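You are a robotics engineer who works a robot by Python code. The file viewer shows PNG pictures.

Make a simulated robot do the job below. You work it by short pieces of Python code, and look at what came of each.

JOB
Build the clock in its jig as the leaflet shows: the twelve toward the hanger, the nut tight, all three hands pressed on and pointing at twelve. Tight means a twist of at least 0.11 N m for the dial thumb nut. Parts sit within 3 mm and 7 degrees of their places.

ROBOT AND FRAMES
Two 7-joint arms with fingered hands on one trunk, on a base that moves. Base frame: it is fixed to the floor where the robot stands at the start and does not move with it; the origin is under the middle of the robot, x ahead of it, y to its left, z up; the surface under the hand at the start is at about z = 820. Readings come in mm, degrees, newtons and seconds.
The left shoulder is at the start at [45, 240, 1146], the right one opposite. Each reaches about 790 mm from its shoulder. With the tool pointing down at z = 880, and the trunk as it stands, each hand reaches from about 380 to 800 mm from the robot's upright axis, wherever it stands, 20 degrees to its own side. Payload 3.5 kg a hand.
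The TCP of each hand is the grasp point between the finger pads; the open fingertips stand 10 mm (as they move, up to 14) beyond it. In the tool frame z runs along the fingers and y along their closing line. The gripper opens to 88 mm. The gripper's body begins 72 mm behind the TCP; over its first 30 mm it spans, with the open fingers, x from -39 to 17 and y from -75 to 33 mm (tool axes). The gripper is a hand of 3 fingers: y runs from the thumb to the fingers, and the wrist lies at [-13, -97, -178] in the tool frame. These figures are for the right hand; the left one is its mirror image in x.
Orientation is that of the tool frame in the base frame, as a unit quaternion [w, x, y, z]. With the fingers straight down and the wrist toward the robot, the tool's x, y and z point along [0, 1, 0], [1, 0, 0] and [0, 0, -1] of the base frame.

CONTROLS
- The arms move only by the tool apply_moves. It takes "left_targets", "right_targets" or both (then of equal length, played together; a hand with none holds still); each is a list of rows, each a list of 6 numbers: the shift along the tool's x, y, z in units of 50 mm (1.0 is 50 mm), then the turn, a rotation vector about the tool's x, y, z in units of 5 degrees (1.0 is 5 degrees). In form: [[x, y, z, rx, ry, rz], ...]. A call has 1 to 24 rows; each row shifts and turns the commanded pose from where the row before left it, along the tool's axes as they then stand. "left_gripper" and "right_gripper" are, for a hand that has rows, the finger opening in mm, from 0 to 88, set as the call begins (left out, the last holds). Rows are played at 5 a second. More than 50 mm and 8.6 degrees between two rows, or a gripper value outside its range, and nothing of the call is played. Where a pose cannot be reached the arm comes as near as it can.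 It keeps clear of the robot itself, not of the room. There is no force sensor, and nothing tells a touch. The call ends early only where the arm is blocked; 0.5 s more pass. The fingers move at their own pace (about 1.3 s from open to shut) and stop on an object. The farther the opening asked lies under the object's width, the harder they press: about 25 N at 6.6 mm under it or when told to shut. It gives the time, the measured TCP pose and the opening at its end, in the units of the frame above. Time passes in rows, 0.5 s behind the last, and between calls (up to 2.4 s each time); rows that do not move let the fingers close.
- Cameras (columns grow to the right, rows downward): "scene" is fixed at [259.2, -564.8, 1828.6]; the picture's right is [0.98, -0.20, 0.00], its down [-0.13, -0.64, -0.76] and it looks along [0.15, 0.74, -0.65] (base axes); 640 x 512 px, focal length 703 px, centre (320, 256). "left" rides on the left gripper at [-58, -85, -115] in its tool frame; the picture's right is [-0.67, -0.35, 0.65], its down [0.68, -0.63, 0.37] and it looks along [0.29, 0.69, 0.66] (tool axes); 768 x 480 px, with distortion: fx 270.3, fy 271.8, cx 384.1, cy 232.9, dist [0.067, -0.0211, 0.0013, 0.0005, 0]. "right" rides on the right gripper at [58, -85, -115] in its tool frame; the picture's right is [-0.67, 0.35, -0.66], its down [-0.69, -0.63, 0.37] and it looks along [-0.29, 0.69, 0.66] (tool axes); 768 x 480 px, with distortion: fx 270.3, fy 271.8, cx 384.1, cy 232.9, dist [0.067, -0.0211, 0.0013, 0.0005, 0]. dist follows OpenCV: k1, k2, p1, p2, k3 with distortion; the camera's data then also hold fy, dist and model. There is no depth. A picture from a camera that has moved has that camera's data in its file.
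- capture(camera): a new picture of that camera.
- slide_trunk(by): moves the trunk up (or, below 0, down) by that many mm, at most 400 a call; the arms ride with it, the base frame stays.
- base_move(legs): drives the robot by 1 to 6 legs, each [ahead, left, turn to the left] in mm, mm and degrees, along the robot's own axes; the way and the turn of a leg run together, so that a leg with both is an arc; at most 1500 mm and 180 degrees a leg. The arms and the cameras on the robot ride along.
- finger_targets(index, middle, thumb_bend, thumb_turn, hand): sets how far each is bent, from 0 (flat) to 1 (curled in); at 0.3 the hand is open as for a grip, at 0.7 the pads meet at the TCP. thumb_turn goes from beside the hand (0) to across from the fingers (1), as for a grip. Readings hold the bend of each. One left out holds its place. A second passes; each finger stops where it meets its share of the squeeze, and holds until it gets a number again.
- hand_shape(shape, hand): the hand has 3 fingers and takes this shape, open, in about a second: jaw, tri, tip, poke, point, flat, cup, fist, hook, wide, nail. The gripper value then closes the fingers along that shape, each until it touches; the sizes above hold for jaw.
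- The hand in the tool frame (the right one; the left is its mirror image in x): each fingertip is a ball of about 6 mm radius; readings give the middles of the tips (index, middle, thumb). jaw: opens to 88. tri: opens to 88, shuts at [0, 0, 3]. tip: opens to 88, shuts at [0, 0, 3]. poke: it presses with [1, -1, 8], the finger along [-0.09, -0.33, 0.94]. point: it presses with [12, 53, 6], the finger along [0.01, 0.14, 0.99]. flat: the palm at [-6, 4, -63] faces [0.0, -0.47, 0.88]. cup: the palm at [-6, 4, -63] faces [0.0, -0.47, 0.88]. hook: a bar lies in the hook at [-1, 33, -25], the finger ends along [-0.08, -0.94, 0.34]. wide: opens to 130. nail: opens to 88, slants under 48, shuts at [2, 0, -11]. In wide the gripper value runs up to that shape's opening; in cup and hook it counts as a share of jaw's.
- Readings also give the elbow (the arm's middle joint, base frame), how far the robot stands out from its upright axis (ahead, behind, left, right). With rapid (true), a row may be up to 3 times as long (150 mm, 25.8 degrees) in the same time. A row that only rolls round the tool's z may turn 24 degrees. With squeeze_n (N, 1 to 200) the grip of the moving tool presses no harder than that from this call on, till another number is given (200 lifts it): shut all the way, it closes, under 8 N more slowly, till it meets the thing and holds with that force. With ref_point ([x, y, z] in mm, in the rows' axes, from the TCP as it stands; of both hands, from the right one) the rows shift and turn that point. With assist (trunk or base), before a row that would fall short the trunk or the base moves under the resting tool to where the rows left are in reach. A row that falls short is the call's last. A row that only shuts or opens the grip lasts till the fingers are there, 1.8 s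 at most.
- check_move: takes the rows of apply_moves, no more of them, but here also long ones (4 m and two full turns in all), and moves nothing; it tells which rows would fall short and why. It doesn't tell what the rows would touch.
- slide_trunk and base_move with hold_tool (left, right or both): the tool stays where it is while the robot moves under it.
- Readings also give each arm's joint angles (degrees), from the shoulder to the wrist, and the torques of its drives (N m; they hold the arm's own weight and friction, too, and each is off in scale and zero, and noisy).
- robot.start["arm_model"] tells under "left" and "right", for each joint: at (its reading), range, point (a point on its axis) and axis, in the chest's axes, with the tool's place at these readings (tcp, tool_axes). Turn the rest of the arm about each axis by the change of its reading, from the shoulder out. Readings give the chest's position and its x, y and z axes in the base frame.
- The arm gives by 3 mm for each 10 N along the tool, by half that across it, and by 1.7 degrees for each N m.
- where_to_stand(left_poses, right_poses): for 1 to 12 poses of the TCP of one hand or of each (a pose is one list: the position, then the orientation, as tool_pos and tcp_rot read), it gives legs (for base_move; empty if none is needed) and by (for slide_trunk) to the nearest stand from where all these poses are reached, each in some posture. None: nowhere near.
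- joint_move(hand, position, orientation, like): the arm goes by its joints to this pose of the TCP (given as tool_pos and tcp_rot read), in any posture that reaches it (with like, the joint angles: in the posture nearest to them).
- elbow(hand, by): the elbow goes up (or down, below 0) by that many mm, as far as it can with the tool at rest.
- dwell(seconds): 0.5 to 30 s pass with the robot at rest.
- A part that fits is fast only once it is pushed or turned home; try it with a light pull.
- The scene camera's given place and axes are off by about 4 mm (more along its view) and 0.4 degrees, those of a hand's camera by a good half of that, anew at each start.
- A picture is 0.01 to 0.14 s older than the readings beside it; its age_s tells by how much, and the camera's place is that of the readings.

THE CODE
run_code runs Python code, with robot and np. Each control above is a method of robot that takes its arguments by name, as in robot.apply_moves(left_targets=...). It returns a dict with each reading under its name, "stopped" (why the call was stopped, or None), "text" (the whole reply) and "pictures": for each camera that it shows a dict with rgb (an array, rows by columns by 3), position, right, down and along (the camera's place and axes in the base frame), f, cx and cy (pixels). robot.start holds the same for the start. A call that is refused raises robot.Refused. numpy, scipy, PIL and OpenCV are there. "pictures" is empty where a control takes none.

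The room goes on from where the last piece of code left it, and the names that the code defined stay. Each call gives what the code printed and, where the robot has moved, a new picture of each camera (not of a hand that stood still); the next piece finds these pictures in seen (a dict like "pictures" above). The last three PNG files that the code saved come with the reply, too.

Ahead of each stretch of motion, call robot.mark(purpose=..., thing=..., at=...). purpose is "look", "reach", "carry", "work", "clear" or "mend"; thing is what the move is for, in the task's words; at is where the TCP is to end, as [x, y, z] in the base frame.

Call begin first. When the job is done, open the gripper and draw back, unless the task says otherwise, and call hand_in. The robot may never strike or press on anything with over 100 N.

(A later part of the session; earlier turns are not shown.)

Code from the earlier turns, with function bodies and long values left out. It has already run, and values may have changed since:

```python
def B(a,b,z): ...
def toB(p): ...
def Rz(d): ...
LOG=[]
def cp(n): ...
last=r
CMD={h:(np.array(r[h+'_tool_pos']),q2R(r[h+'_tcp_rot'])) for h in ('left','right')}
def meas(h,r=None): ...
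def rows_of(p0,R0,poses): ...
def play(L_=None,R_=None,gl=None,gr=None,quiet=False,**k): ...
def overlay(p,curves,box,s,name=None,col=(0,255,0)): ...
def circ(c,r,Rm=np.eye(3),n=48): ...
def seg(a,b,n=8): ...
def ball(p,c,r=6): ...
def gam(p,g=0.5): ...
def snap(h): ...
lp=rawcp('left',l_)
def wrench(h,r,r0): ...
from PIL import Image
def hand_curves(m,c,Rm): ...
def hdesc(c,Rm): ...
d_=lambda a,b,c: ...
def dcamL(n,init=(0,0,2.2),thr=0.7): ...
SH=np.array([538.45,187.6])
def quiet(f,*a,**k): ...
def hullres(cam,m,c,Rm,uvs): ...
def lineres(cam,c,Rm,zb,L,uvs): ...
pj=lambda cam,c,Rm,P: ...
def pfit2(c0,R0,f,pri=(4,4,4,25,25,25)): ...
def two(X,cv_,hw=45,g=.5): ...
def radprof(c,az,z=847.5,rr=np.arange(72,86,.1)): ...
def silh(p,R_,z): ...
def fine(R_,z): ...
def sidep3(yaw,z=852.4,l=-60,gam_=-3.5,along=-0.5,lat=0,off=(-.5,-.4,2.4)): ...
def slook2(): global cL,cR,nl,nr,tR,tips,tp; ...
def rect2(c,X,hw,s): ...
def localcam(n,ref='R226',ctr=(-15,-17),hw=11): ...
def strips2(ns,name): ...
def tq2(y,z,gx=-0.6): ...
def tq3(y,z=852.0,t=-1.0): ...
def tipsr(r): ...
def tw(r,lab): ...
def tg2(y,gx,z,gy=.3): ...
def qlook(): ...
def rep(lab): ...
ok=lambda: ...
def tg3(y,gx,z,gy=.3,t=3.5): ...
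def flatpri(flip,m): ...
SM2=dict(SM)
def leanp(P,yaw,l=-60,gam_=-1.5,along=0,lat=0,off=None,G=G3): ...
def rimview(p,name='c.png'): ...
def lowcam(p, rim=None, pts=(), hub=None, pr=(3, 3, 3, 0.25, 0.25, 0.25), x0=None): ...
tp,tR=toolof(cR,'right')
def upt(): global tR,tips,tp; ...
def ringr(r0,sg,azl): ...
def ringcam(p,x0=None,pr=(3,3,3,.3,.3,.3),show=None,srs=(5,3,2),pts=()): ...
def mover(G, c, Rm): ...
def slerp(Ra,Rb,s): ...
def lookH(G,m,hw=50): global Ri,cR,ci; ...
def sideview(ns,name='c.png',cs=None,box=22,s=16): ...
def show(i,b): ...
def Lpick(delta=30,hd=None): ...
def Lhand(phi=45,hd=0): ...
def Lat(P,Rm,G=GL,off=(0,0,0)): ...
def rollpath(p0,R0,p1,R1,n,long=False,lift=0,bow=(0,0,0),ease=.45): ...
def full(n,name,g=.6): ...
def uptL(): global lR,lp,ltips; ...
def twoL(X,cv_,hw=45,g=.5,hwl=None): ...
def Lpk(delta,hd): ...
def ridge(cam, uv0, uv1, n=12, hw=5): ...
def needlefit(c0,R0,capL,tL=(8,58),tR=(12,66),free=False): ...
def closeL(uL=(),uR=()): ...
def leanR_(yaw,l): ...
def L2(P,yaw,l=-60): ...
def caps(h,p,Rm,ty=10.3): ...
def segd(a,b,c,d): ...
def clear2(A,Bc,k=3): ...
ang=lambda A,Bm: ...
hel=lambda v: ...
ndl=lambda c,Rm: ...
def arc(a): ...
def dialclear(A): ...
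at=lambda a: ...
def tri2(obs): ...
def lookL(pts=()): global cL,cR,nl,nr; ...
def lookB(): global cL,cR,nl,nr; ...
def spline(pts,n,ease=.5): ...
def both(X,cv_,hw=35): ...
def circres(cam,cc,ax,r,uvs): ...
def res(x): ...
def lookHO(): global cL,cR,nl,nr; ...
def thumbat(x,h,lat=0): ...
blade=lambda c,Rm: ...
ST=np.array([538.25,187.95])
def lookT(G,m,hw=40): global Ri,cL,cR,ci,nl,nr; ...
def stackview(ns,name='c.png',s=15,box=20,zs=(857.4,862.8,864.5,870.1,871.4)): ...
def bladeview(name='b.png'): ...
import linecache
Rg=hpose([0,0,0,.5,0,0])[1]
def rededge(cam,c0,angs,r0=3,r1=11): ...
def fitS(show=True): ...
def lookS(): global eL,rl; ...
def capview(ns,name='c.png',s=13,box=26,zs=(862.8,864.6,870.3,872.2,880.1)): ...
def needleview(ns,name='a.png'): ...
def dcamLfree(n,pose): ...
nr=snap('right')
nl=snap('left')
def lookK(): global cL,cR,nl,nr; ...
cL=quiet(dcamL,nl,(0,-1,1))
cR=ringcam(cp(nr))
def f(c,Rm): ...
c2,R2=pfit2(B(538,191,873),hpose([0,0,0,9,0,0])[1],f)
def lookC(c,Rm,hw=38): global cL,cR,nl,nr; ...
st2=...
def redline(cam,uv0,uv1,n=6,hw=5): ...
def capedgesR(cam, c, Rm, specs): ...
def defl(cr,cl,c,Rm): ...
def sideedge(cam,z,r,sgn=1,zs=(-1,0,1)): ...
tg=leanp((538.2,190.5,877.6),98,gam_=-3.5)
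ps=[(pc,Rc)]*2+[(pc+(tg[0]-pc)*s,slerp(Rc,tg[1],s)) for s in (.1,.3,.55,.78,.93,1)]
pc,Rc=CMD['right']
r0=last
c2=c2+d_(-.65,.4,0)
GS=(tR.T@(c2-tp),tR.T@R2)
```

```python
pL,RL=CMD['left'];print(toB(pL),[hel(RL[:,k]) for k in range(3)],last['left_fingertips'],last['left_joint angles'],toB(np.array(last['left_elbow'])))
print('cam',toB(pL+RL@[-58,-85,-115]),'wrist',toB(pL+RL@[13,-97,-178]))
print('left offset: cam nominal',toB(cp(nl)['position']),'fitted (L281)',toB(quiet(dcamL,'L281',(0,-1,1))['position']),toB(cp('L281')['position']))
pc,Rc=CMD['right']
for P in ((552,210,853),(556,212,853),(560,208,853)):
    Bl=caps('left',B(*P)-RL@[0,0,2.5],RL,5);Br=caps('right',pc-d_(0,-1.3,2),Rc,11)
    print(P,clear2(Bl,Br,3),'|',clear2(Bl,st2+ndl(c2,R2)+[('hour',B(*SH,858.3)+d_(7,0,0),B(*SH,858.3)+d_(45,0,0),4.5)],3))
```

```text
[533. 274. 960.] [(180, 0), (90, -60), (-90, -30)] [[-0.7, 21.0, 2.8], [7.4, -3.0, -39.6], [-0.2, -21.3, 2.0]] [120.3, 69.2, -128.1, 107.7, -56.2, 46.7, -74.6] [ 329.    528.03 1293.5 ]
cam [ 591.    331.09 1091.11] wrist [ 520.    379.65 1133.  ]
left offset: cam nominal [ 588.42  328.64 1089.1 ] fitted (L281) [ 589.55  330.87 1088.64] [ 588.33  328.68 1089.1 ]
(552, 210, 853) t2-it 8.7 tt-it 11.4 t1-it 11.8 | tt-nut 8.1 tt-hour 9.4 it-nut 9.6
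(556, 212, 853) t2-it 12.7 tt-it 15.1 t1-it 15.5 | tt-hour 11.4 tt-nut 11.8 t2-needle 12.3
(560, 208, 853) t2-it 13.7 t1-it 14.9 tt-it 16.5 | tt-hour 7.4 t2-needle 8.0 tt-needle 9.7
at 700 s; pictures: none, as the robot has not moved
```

```python
RH=Lpk(45,180);pH=B(555,212,864)
psL,an,_=rollpath(pL,RL,pH,RH,12,bow=(4,10,0),lift=-4,ease=.7);print(an)
Br=caps('right',pc-d_(0,-1.3,2),Rc,11)
obs=st2+ndl(c2,R2)+[('hour',B(*SH,858.3)+d_(7,0,0),B(*SH,858.3)+d_(45,0,0),4.5)]
for i,(p_,R_) in enumerate(psL+[(B(555,212,857),RH)]):
    Bl=caps('left',p_,R_,max(5,21-3*i));print(toB(p_).round(),clear2(Bl,Br,2),'|',clear2(Bl,obs,2),'|',dialclear(Bl))
print('right raised',clear2(caps('left',B(555,212,857),RH,5),caps('right',pc+d_(0,1.3,10),Rc,11),2),'turned',clear2(caps('left',B(555,212,857),RH,5),caps('right',pc+d_(6,-2,0),Rz(-10)@Rc,7),2))
print(robot.check_move(left_targets=rows_of(pL,RL,psL+[(B(555,212,855),RH)]))['text'][:200])
```

```text
14.999999999999998
[534. 273. 956.] it-i1 69.4 it-i2 70.4 | it-cap 95.5 it-needle 101.3 | it 83.7
[536. 271. 949.] it-i1 65.6 it-i2 66.6 | it-cap 90.5 it-needle 96.1 | it 79.2
[539. 268. 940.] tt-m1 60.4 it-i1 60.8 | it-cap 83.8 tt-cap 87.7 | it 72.6
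[542. 264. 930.] tt-m1 52.9 tt-m2 53.4 | it-cap 75.7 tt-cap 76.8 | it 64.8
[545. 259. 919.] tt-m1 46.6 tt-m2 47.1 | tt-cap 65.6 it-cap 66.5 | it 56.4
[548. 253. 908.] tt-i2 38.8 tt-it 40.3 | tt-cap 54.5 it-cap 56.3 | it 47.9
[550. 245. 898.] tt-i2 30.1 tt-it 31.4 | tt-cap 43.5 tt-needle 45.8 | it 38.3
[552. 237. 888.] tt-it 22.6 tt-i2 23.2 | tt-cap 33.0 tt-needle 33.8 | it 28.7
[553. 229. 880.] tt-it 15.1 t2-it 18.4 | tt-needle 23.0 tt-cap 24.1 | it 20.3
[554. 221. 873.] t2-it 11.1 tt-it 11.2 | tt-needle 14.5 tt-cap 17.7 | it 13.3
[555. 216. 867.] t2-it 7.2 tt-it 9.1 | tt-needle 9.2 t2-needle 11.1 | it 8.1
[555. 212. 864.] t2-it 6.1 tt-it 8.1 | t2-needle 6.5 tt-needle 6.5 | it 4.8
[555. 212. 857.] t2-it 7.0 t1-it 8.5 | t2-needle 6.4 tt-needle 8.4 | it -2.2
right raised t1-it 5.0 t2-it 8.8 turned t1-i2 6.7 t2-it 7.1
every row is in reach
left fingertips at the last pose, as now bent (base frame): [[428.0, 416.0, 837.0], [417.0, 425.0, 885.0], [440.0, 388.0, 867.0]]
at 700 s; pictures: scene
```

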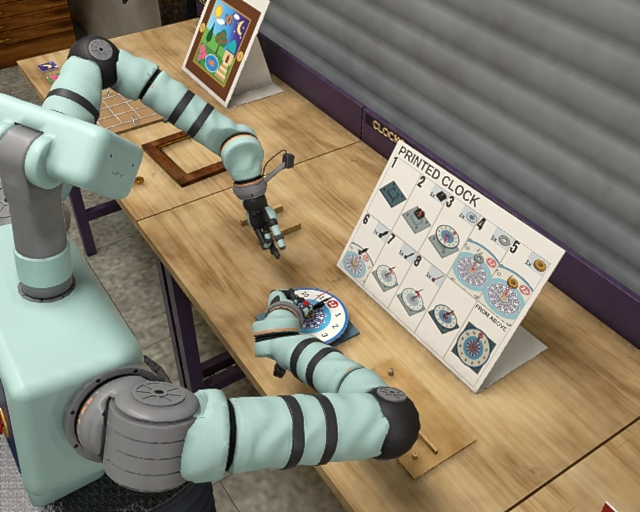

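```python
pH=B(557,214,865)
psL,an,_=rollpath(pL,RL,pH,RH,12,bow=(4,10,0),lift=-4,ease=.7)
robot.mark(purpose='mend',thing='dial (hold it down while the second hand is pulled off)',at=[float(v) for v in B(557,214,857)])
play(L_=psL,gl=0,squeeze_n=20)
nr=snap('right');nl=snap('left');cR=ringcam(cp(nr),pr=(3,3,3,2,2,.3),srs=(8,5,3,2));upt();cL=ringcam(cp(nl),pr=(3,3,3,2,2,.3),srs=(8,5,3,2));uptL()
print('by G',hdesc(tp+tR@GS[0],tR@GS[1]))
two(B(*ST,876)+d_(8,0,0),hand_curves(SM2,c2,R2)+[circ(B(*ST,870.3),6.1)],hw=45)
```

```text
t 703.7 chest [24.4, 128.2, 1148.3]
left [432.5 406.4 863.7] B [553.99 212.86 863.7 ] err [-2.35 -2.19 -1.3 ] rot err [-0.2   0.06 -0.27] w 0.0 
   q [115.7, 43.6, -130.8, 97.2, -66.8, 41.5, -52.1] el [215.5, 540.0, 1265.7] tips [[-3.2, -7.1, -1.4], [6.9, -2.1, -44.1], [5.7, 4.3, -1.5]]
ringcam [-2.19  2.65 -5.49  0.64 -1.5   0.07] n 218 mad 0.38 sd [0.52 0.63 0.1 ]
R331 L284 idx [535.32 202.41 879.94] thumb [537.01 180.32 879.45] G3 [536.12 191.06 879.61] cmd-true [ 1.98 -1.46  3.29] [[-0.1, 11.2, 3.5], [-6.8, -3.4, -46.4], [-0.1, -10.9, 1.8]] 12.3
ringcam [-5.04  1.68 -0.33  0.59 -1.15 -0.04] n 247 mad 1.11 sd [0.68 0.58 0.44]
L idx [556.57 208.67 868.15] thumb [547.9  216.85 859.95] GL [553.56 210.77 860.33] cmd-true [3.44 1.28 2.94] [[-3.2, -7.1, -1.4], [6.9, -2.1, -44.1], [5.7, 4.3, -1.5]] 0.0
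by G foot [536.75 191.62 874.46] heading 9.5 blade rise 1.8 axis [-0.02 -0.06  1.  ]
at 704 s; pictures: scene, left, a.png, b.png
```

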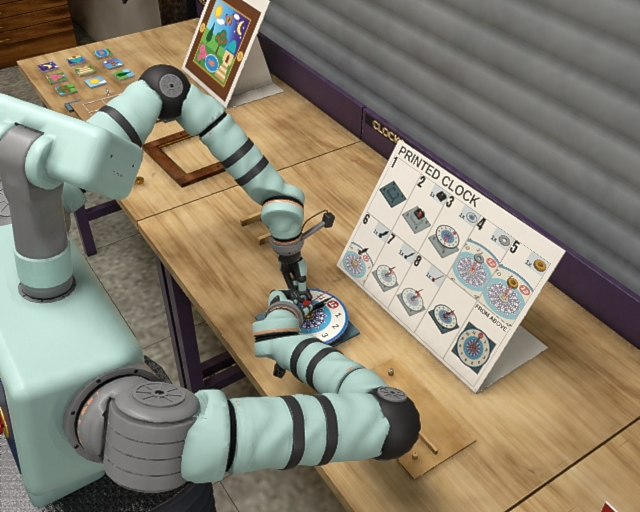

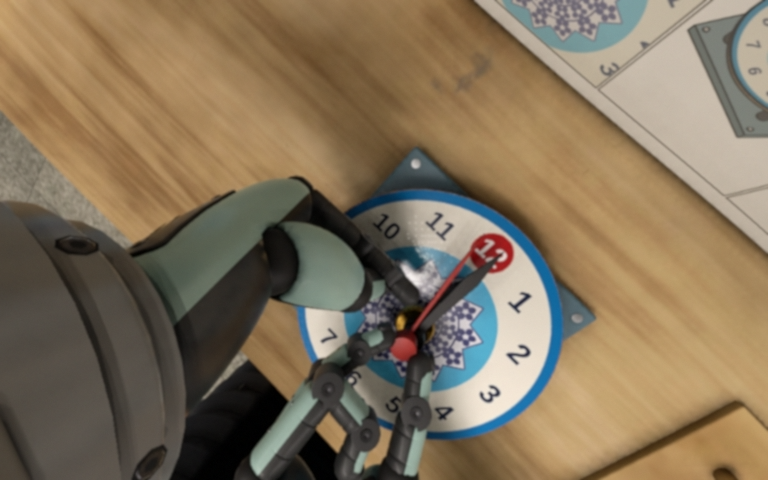

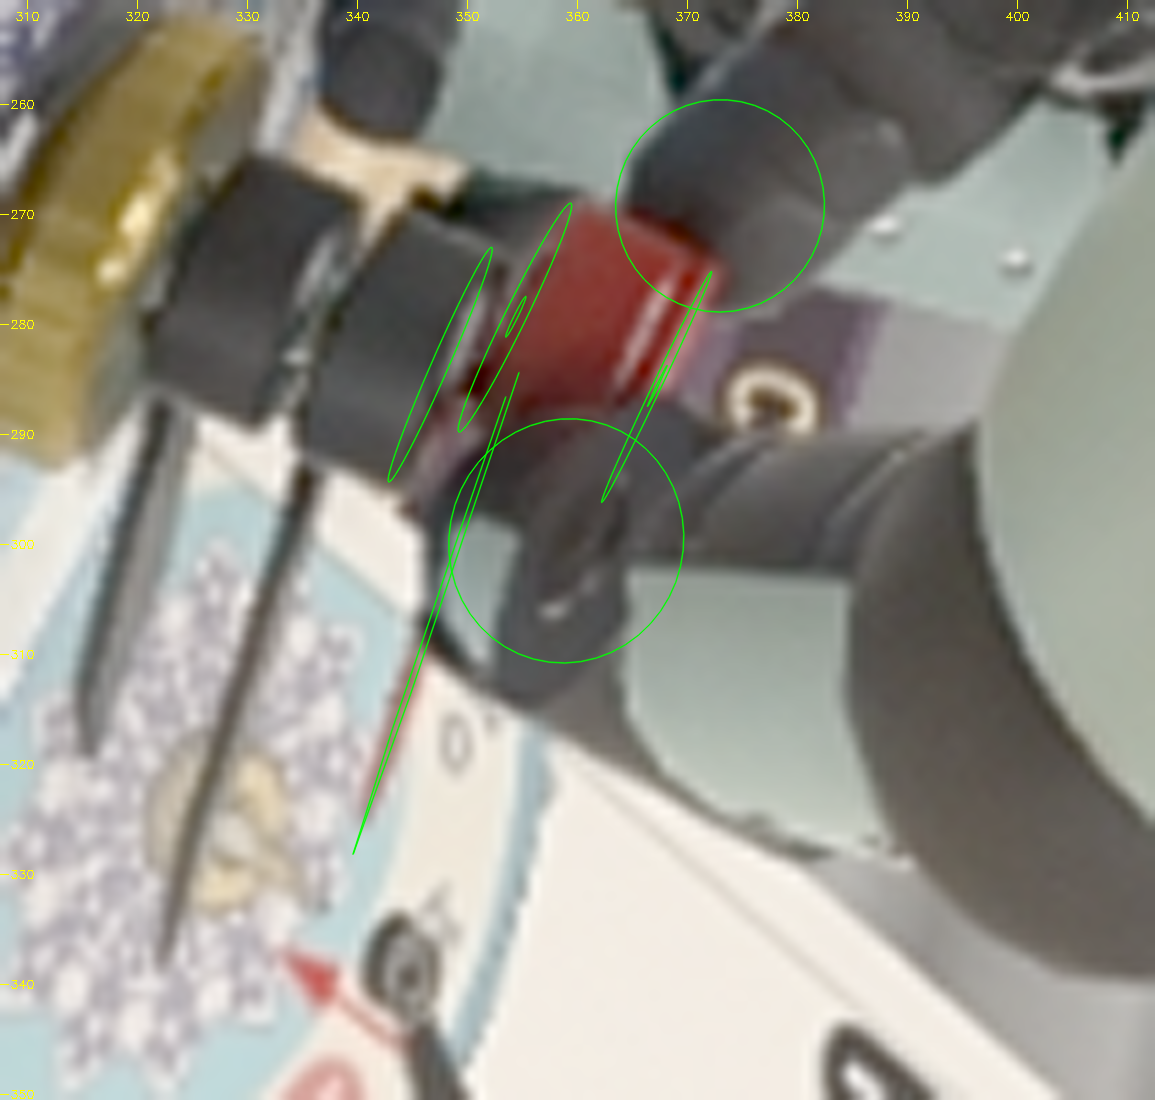

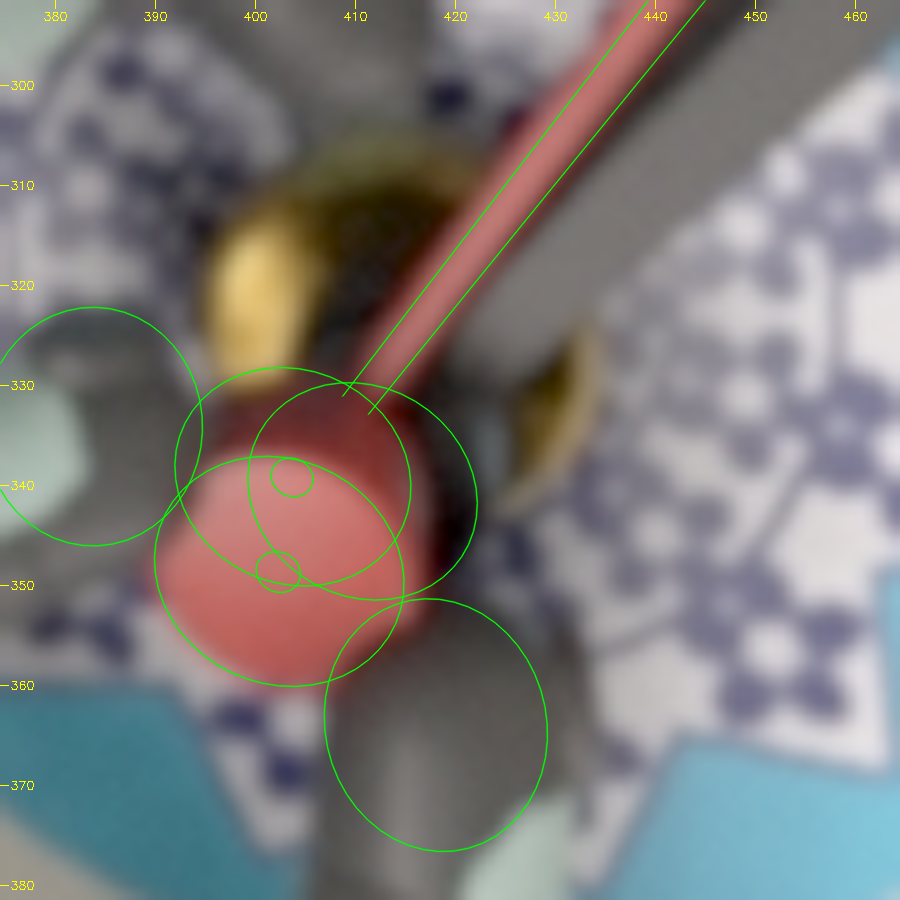

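```python
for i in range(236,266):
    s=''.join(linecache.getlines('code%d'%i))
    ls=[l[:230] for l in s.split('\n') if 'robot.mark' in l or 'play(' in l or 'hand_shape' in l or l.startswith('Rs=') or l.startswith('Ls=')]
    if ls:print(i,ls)
for i,r in enumerate(LOG):
    if 290<r['t']<345:print(i,r['t'],toB(meas('right',r)[0]).round(1),r['right_shape'],r['right_gripper_width'],wrench('right',r,LOG[i-1]).round(1),'L',toB(meas('left',r)[0]).round())
```

```text
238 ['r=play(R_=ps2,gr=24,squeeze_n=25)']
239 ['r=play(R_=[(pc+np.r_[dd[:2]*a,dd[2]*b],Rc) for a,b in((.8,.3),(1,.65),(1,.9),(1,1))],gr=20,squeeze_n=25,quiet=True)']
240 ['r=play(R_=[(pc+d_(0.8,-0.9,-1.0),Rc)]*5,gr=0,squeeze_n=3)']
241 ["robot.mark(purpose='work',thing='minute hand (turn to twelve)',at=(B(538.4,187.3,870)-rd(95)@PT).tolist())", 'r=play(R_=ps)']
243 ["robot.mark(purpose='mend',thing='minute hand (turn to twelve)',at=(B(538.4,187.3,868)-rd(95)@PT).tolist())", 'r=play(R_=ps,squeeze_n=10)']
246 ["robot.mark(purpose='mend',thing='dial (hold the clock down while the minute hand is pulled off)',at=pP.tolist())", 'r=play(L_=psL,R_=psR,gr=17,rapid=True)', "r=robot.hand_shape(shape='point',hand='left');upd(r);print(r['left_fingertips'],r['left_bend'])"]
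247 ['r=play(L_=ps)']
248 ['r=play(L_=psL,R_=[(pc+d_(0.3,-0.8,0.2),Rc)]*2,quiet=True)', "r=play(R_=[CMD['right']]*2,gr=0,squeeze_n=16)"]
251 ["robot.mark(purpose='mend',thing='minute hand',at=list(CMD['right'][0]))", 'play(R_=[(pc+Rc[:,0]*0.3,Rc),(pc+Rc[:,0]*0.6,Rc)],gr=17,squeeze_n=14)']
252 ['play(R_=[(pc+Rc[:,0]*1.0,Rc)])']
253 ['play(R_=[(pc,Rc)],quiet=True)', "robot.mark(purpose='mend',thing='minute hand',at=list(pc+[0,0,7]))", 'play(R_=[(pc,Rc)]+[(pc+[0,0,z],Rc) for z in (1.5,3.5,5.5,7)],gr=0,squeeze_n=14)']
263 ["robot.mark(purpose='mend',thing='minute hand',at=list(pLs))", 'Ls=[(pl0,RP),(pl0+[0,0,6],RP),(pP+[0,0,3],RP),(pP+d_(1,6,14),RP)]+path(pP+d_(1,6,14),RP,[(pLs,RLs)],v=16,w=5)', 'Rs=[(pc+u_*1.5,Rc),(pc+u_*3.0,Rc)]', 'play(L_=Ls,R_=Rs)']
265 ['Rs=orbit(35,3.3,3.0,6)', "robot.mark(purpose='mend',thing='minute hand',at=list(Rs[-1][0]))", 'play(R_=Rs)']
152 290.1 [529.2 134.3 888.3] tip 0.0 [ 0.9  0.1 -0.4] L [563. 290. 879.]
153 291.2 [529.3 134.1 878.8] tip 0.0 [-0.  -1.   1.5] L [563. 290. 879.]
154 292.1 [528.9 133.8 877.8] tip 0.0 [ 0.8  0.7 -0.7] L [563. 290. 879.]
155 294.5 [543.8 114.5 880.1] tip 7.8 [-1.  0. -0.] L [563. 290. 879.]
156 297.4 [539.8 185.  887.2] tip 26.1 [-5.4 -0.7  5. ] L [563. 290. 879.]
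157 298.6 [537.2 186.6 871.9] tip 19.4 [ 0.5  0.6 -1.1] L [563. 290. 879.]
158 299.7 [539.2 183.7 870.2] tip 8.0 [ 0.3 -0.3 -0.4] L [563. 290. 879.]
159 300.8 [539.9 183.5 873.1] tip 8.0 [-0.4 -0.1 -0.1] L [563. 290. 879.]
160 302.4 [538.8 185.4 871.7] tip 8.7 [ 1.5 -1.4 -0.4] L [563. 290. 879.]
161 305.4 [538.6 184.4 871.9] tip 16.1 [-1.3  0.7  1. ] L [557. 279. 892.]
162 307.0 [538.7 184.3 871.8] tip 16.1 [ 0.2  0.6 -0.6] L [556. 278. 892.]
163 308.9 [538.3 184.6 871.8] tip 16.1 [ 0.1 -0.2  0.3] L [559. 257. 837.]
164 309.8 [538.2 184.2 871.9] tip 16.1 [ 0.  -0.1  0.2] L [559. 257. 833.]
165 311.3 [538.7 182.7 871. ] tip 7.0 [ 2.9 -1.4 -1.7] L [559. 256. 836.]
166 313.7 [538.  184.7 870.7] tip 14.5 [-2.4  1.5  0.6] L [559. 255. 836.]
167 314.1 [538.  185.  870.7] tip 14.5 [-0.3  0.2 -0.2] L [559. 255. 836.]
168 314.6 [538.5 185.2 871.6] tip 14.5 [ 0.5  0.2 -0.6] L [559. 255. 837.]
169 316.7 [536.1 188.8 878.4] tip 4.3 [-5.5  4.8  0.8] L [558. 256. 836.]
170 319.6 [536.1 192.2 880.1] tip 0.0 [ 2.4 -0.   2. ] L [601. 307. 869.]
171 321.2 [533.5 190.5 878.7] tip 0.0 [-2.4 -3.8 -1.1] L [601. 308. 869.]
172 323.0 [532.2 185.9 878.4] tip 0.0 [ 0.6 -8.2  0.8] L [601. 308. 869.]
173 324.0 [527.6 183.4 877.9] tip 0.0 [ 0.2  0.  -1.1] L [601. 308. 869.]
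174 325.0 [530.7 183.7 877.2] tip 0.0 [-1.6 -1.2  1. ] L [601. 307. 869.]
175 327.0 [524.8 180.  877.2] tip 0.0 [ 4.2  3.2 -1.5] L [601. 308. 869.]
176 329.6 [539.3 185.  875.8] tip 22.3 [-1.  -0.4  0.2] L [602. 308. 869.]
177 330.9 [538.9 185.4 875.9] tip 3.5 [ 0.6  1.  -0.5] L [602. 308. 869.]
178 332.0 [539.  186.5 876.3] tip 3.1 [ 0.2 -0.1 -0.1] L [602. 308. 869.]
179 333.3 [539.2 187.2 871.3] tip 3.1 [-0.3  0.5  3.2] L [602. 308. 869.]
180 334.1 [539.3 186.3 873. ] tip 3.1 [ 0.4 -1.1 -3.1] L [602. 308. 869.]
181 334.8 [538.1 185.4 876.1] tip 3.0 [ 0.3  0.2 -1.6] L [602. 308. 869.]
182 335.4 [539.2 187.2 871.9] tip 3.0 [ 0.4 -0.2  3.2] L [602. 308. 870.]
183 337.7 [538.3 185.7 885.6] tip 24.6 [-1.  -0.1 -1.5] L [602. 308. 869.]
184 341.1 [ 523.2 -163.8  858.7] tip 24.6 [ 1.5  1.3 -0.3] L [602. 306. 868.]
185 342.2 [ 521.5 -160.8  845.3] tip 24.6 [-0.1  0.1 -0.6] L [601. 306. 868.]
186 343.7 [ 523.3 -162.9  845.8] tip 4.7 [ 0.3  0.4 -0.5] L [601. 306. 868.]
at 704 s; pictures: none, as the robot has not moved
```

```python
pc,Rc=CMD['right'];pl,Rl=CMD['left'];rL0=last
OL=np.array([-.1,-.9,1.8]);tg=leanp((538.7,190.5,876.7),98,gam_=-1.5)
play(R_=[(pc-[0,0,1.8],Rc),(pc-[0,0,3.3],Rc)],L_=[(pl+d_(.3,-.3,-2),Rl),(pl+d_(.6,-.6,-4.5),Rl)],quiet=True)
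pc,Rc=CMD['right']
play(R_=[(pc,Rc)]+[(pc+(tg[0]-pc)*s,slerp(Rc,tg[1],s)) for s in (.2,.6,.9,1)],L_=[(pl+d_(1,-1,-z),Rl) for z in (6.5,8.2,9.5,10.4,11)],gr=22)
def look2(c,Rm,hw=42):
    global nr,nl,cR,cL
    nr=snap('right');nl=snap('left');cR=ringcam(cp(nr),pr=(3,3,3,2,2,.3),srs=(8,5,3,2));upt();cL=ringcam(cp(nl),pr=(3,3,3,2,2,.3),srs=(8,5,3,2));uptL()
    print('F right',wrench('right',last,r0).round(1),'F left',wrench('left',last,rL0).round(1))
    two(B(*ST,876)+d_(8,0,0),hand_curves(SM2,c,Rm)+[circ(B(*ST,870.3),6.1)],hw=hw)
c2=B(537.9,191.3,872.7)
look2(c2,R2)
```

```text
t 708.4 chest [24.1, 126.9, 1148.9]
left [435.1 406.4 855.2] B [556.4  211.88 855.2 ] err [-1.06 -1.65  1.2 ] rot err [-0.04  0.04 -0.38] w 0.0 
   q [114.4, 42.7, -130.7, 96.0, -67.0, 41.0, -52.1] el [218.2, 536.9, 1258.9] tips [[-2.9, -6.8, 0.9], [6.4, -0.8, -43.7], [6.7, 0.7, 1.8]]
right [424.4 378.  878.8] B [535.76 189.62 878.8 ] err [-0.63 -0.02 -1.  ] rot err [ 0.3   0.07 -0.13] w 22.1 
   q [75.6, 34.0, -89.8, 111.1, 6.6, -52.5, 33.8] el [453.4, -36.9, 1061.9] tips [[0.7, 18.3, 3.7], [-7.1, -3.8, -39.9], [0.1, -16.9, 1.7]]
ringcam [-0.31  1.72 -2.86  0.62  0.2   0.04] n 219 mad 0.37 sd [0.5  0.59 0.1 ]
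R332 L285 idx [535.56 209.2  875.93] thumb [539.13 174.12 876.02] G3 [537.58 190.82 876.34] cmd-true [ 1.02 -1.22  2.16] [[0.7, 18.3, 3.7], [-7.1, -3.8, -39.9], [0.1, -16.9, 1.7]] 22.1
ringcam [ 0.57 -0.01  0.34  0.91  0.25  0.  ] n 237 mad 0.93 sd [0.57 0.54 0.4 ]
L idx [558.82 206.56 858.56] thumb [549.25 211.37 852.7 ] GL [555.94 210.16 852.71] cmd-true [ 2.06  0.89 -0.44] [[-2.9, -6.8, 0.9], [6.4, -0.8, -43.7], [6.7, 0.7, 1.8]] 0.0
F right [ 0.1 -0.9  0.6] F left [-0.4  0.1  4.7]
at 709 s; pictures: scene, right, left, a.png, b.png
```

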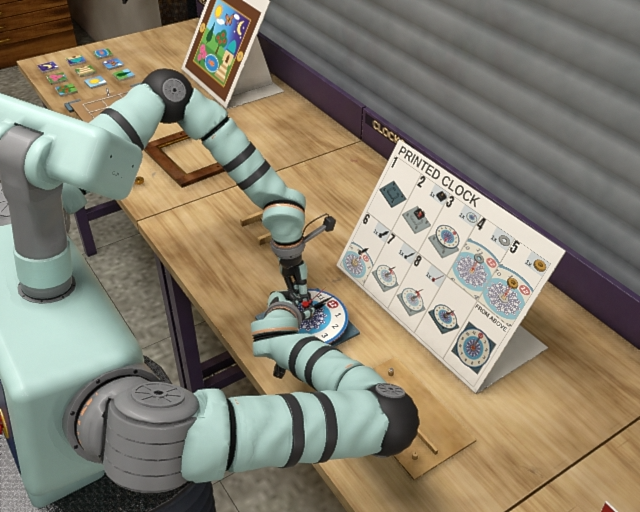

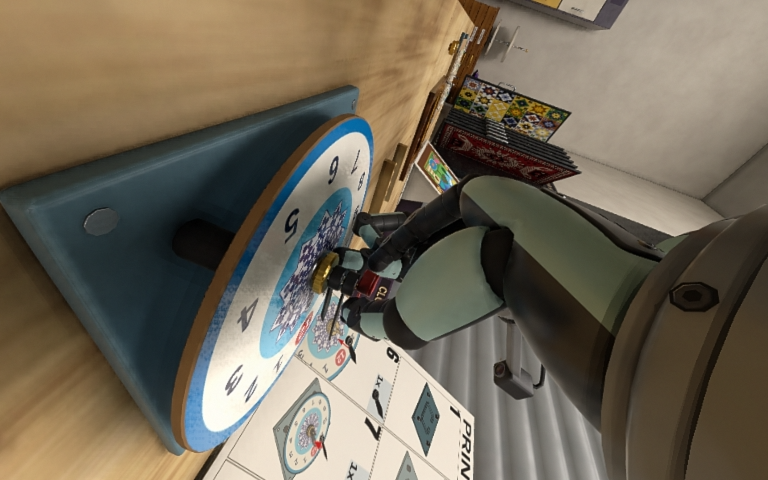

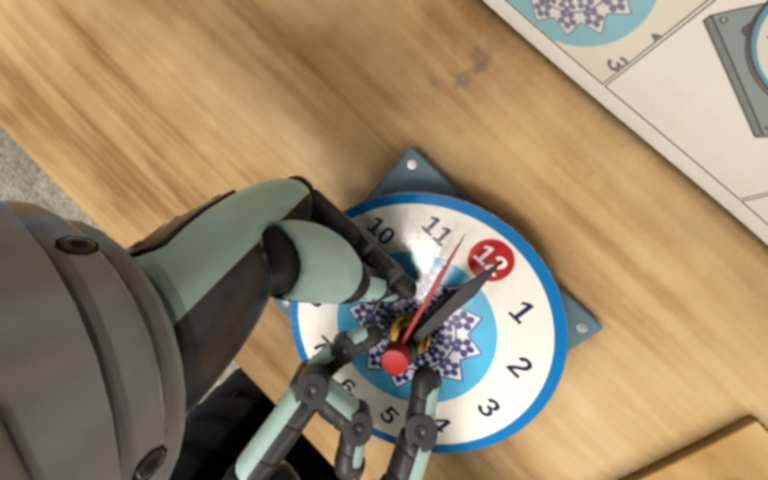

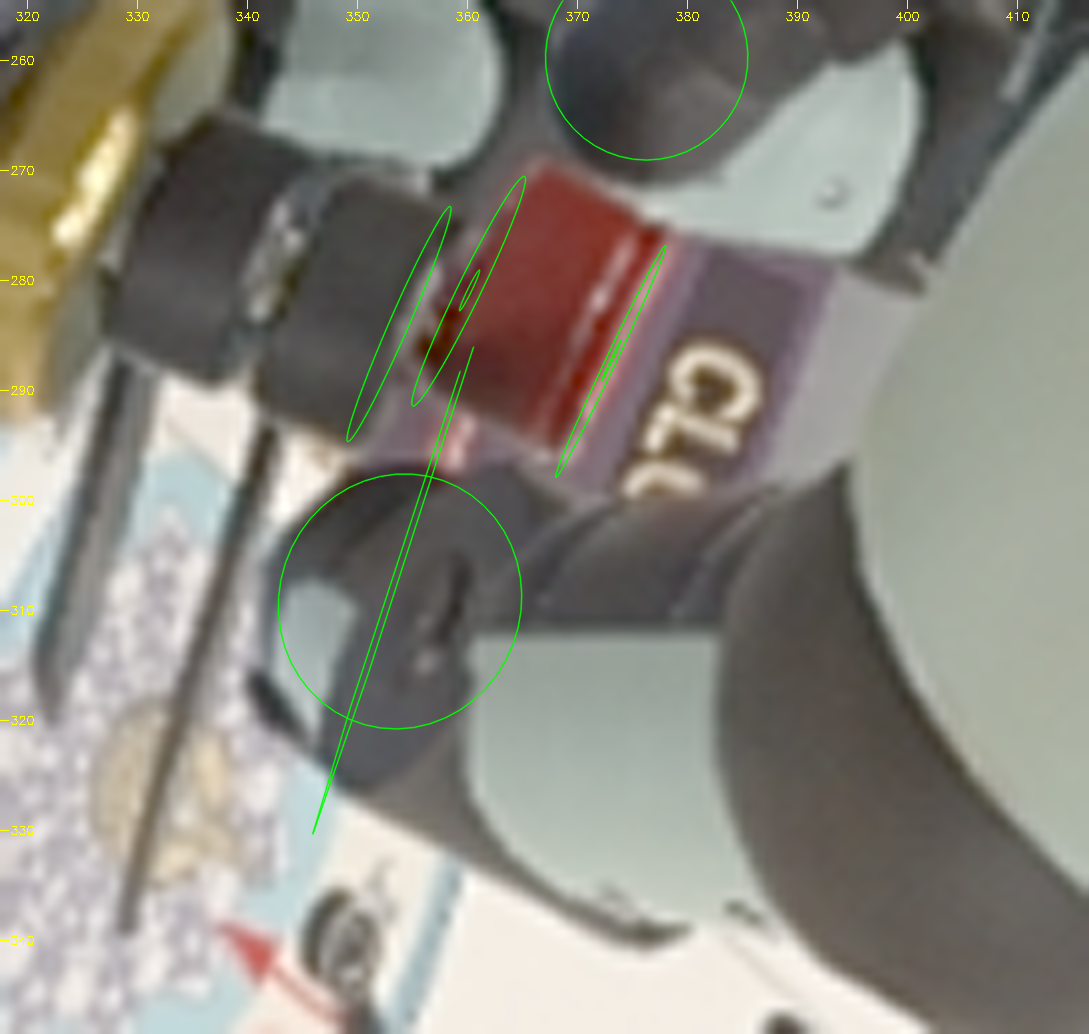

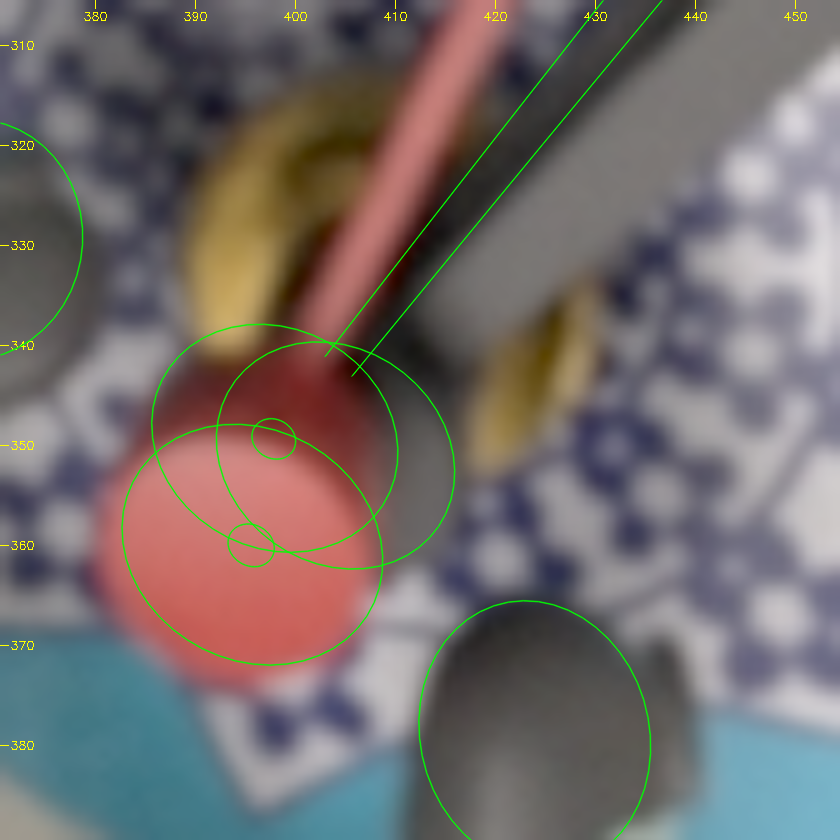

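```python
def autofit(c0,R0,tipL=None,tipR=None,angs=(60,90,120,150,180,0),specs=(('u',-3),('u',0),('u',3),('t',-2),('t',2),('t',6),('d',0),('d',3)),tl=(10,56),bias=.5,it=2):
    c,Rm=c0,R0
    for k in range(it):
        sc=np.linalg.norm(pj(cL,c,Rm,[3,0,7.9])-pj(cL,c,Rm,[-3,0,7.9]))
        e1_=rededge(cL,pj(cL,c,Rm,[0,0,7.9]),angs,r0=sc*.6,r1=sc*1.6);rl_=redline(cL,pj(cL,c,Rm,[tl[0],0,.94]),pj(cL,c,Rm,[tl[1],0,.94]),7,hw=5)
        er=capedgesR(cR,c,Rm,specs)
        def f(c,Rm):
            o=[(hullres(cL,SM2,c,Rm,e1_)-.3)/.4,lineres(cL,c,Rm,.94,62,rl_)/.35,(hullres(cR,SM2,c,Rm,er)-bias)/.5]
            if tipL is not None:o.append((pj(cL,c,Rm,[68,0,.94])-tipL)/1.)
            if tipR is not None:o.append((pj(cR,c,Rm,[68,0,.94])-tipR)/.7)
            else:o.append([np.degrees(Rm[2,0])/2])
            return np.concatenate(o)
        c,Rm=pfit2(c,Rm,f) if k==it-1 else quiet(pfit2,c,Rm,f)
    return c,Rm
cL=ringcam(cp(nl),pr=(3,3,3,2,2,.3),x0=cL['x'],srs=(3,2));
c3,R3=autofit(B(536.7,191.4,872.8),Rz(9.5)@R2,tipL=np.array([463.5,235.5]))
print('pin in hub frame',((np.array([B(*ST,877.8),B(*ST,872.5)])-c3)@R3).round(1))
two(B(*ST,876)+d_(8,0,0),hand_curves(SM2,c3,R3)+[circ(B(*ST,870.3),6.1)],hw=42)
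Image.fromarray(overlay(gam(cL,.6),hand_curves(SM2,c3,R3)[:1]+[ball(cL,ltips[k],5.5) for k in (0,2)]+[seg(B(*ST,865.4),B(*ST,865.4)+Rg[:,0]*66)],(360,220,520,380),6)).save('c.png')
Bl=caps('left',lp,lR,5)
for dz in (0,5,10,15):print(dz,clear2(Bl,ndl(c3+[0,0,dz],R3),2))
```

```text
ringcam [ 0.57 -0.01  0.34  0.91  0.25  0.  ] n 237 mad 0.93 sd [0.57 0.54 0.4 ]
foot [536.1  191.2  872.82] heading 19.7 blade rise 0.7 axis [ 0.02 -0.1   1.  ] 
  sd [0.2 0.2 0.3 2.8 2.1 0.3] res [ -0.9  -0.3   0.4   0.4   1.1   0.9   0.3   0.2  -0.1   0.2  -0.2  -0.3  -0.4  -0.4  -1.   -1.6   0.7  -0.5  -0.2 -11.   -0.2  -6.5  -4.1   0.3]
pin in hub frame [[ 1.  -3.3  5.3]
 [ 0.9 -3.8  0. ]]
0 t2-needle 2.9 tt-needle 5.4
5 t2-needle 4.2 tt-needle 8.5
10 t2-needle 5.4 t1-needle 6.0
15 t1-needle 4.4 t2-needle 6.6
at 709 s; pictures: a.png, b.png, c.png
```

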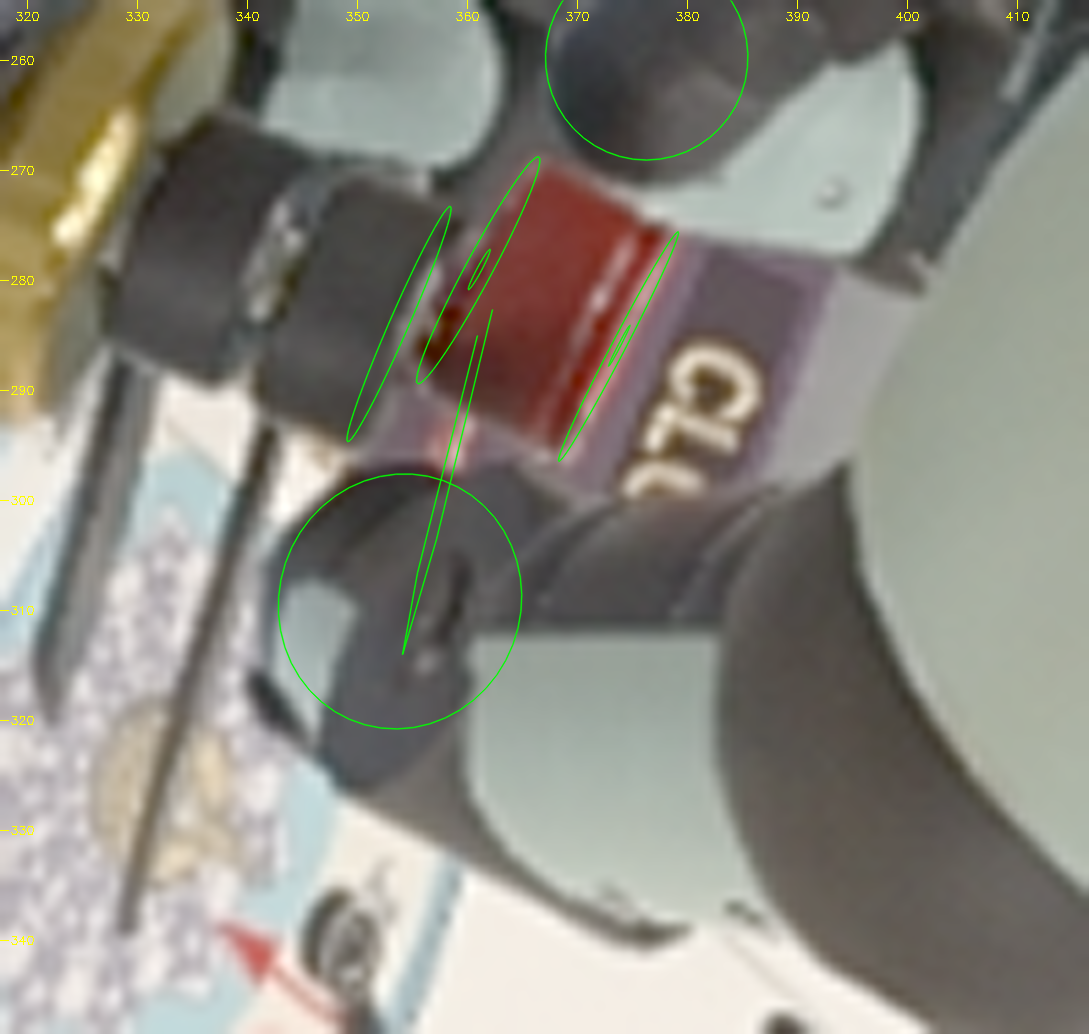

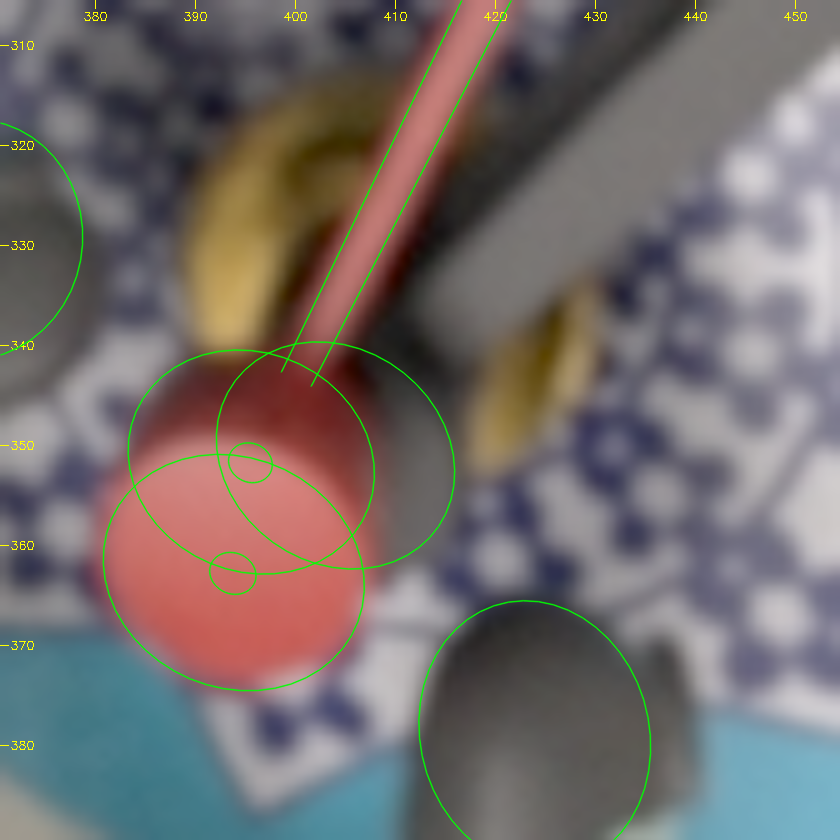

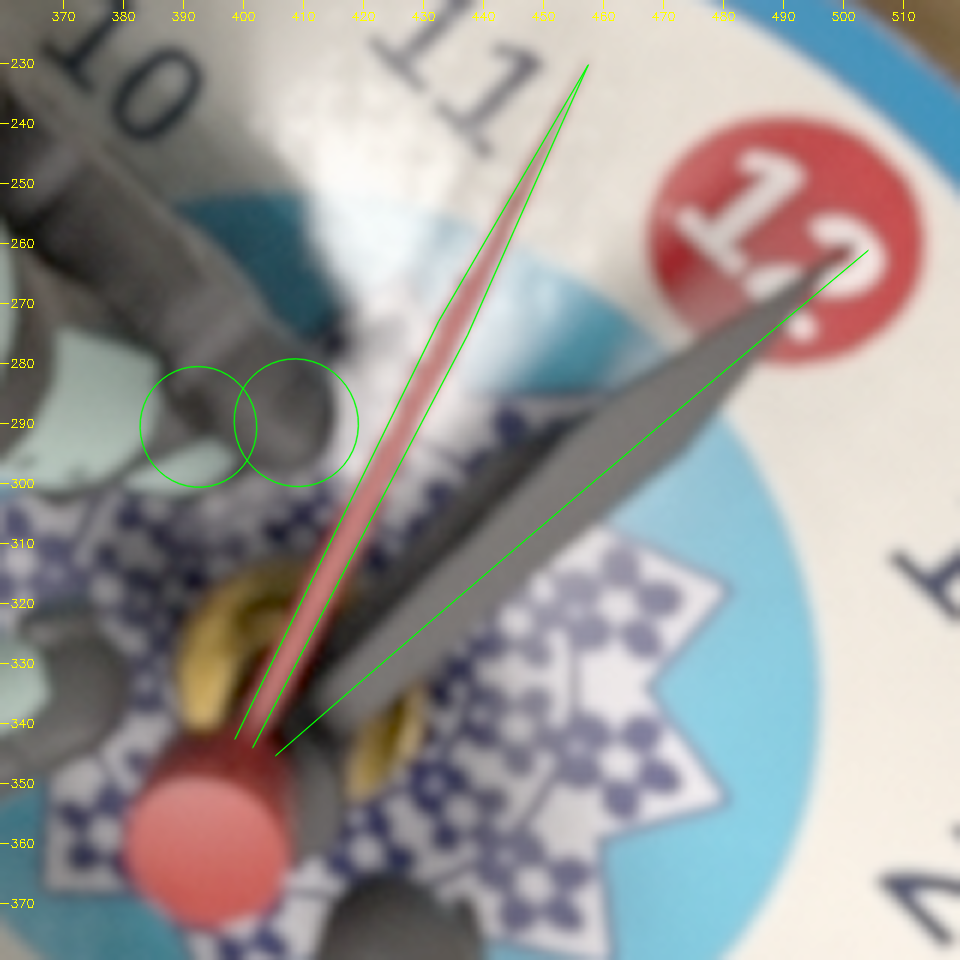

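```python
pl,Rl=CMD['left'];pc,Rc=CMD['right']
play(L_=[(pl-[0,0,z],Rl) for z in (1.5,3)],quiet=True)
play(R_=[(pc+d_(0,.2,.3),Rc)]*3,gr=0,squeeze_n=12)
look2(c3,R3)
c4,R4=autofit(c3,R3,angs=(90,120,150,180),specs=(('u',-3),('u',0),('u',3),('t',2),('t',6)),bias=.8)
```

```text
t 713.2 chest [23.9, 126.1, 1149.0]
right [423.3 378.  879.2] B [534.74 190.04 879.2 ] err [-1.66 -0.2  -0.9 ] rot err [ 0.3   0.07 -0.13] w 8.1 
   q [75.6, 33.9, -89.8, 111.0, 6.6, -52.4, 33.8] el [453.7, -36.6, 1061.6] tips [[1.5, 9.3, 4.2], [-5.8, -2.3, -46.6], [0.8, -11.1, 2.6]]
ringcam [-0.78  2.22 -2.29  0.46  0.23  0.05] n 219 mad 0.39 sd [0.5  0.6  0.11]
R333 L286 idx [536.32 201.05 874.83] thumb [538.18 180.67 875.44] G3 [537.03 191.53 876.56] cmd-true [ 1.57 -1.73  2.24] [[1.5, 9.3, 4.2], [-5.8, -2.3, -46.6], [0.8, -11.1, 2.6]] 8.1
ringcam [-0.22 -1.32  0.01  0.8   0.27  0.01] n 241 mad 0.98 sd [0.55 0.53 0.39]
L idx [559.4  207.64 858.53] thumb [550.34 212.05 852.67] GL [556.02 210.15 851.82] cmd-true [ 1.98  0.91 -2.55] [[-3.4, -6.6, -0.5], [8.4, -2.5, -42.6], [5.7, 0.6, 0.7]] 0.0
F right [0.9 1.9 0.3] F left [-2.7  1.4 11.8]
foot [536.01 190.84 872.85] heading 18.5 blade rise -0.0 axis [ 0.02 -0.05  1.  ] 
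  sd [0.3 0.2 0.4 3.5 2.6 0.3] res [-0.3  0.2  0.   0.3  0.  -0.2  0.2  0.5 -0.  -0.3 -0.  -0.   0.2 -0.6 -0.  -0.  -0. ]
at 713 s; pictures: scene, right, a.png, b.png
```

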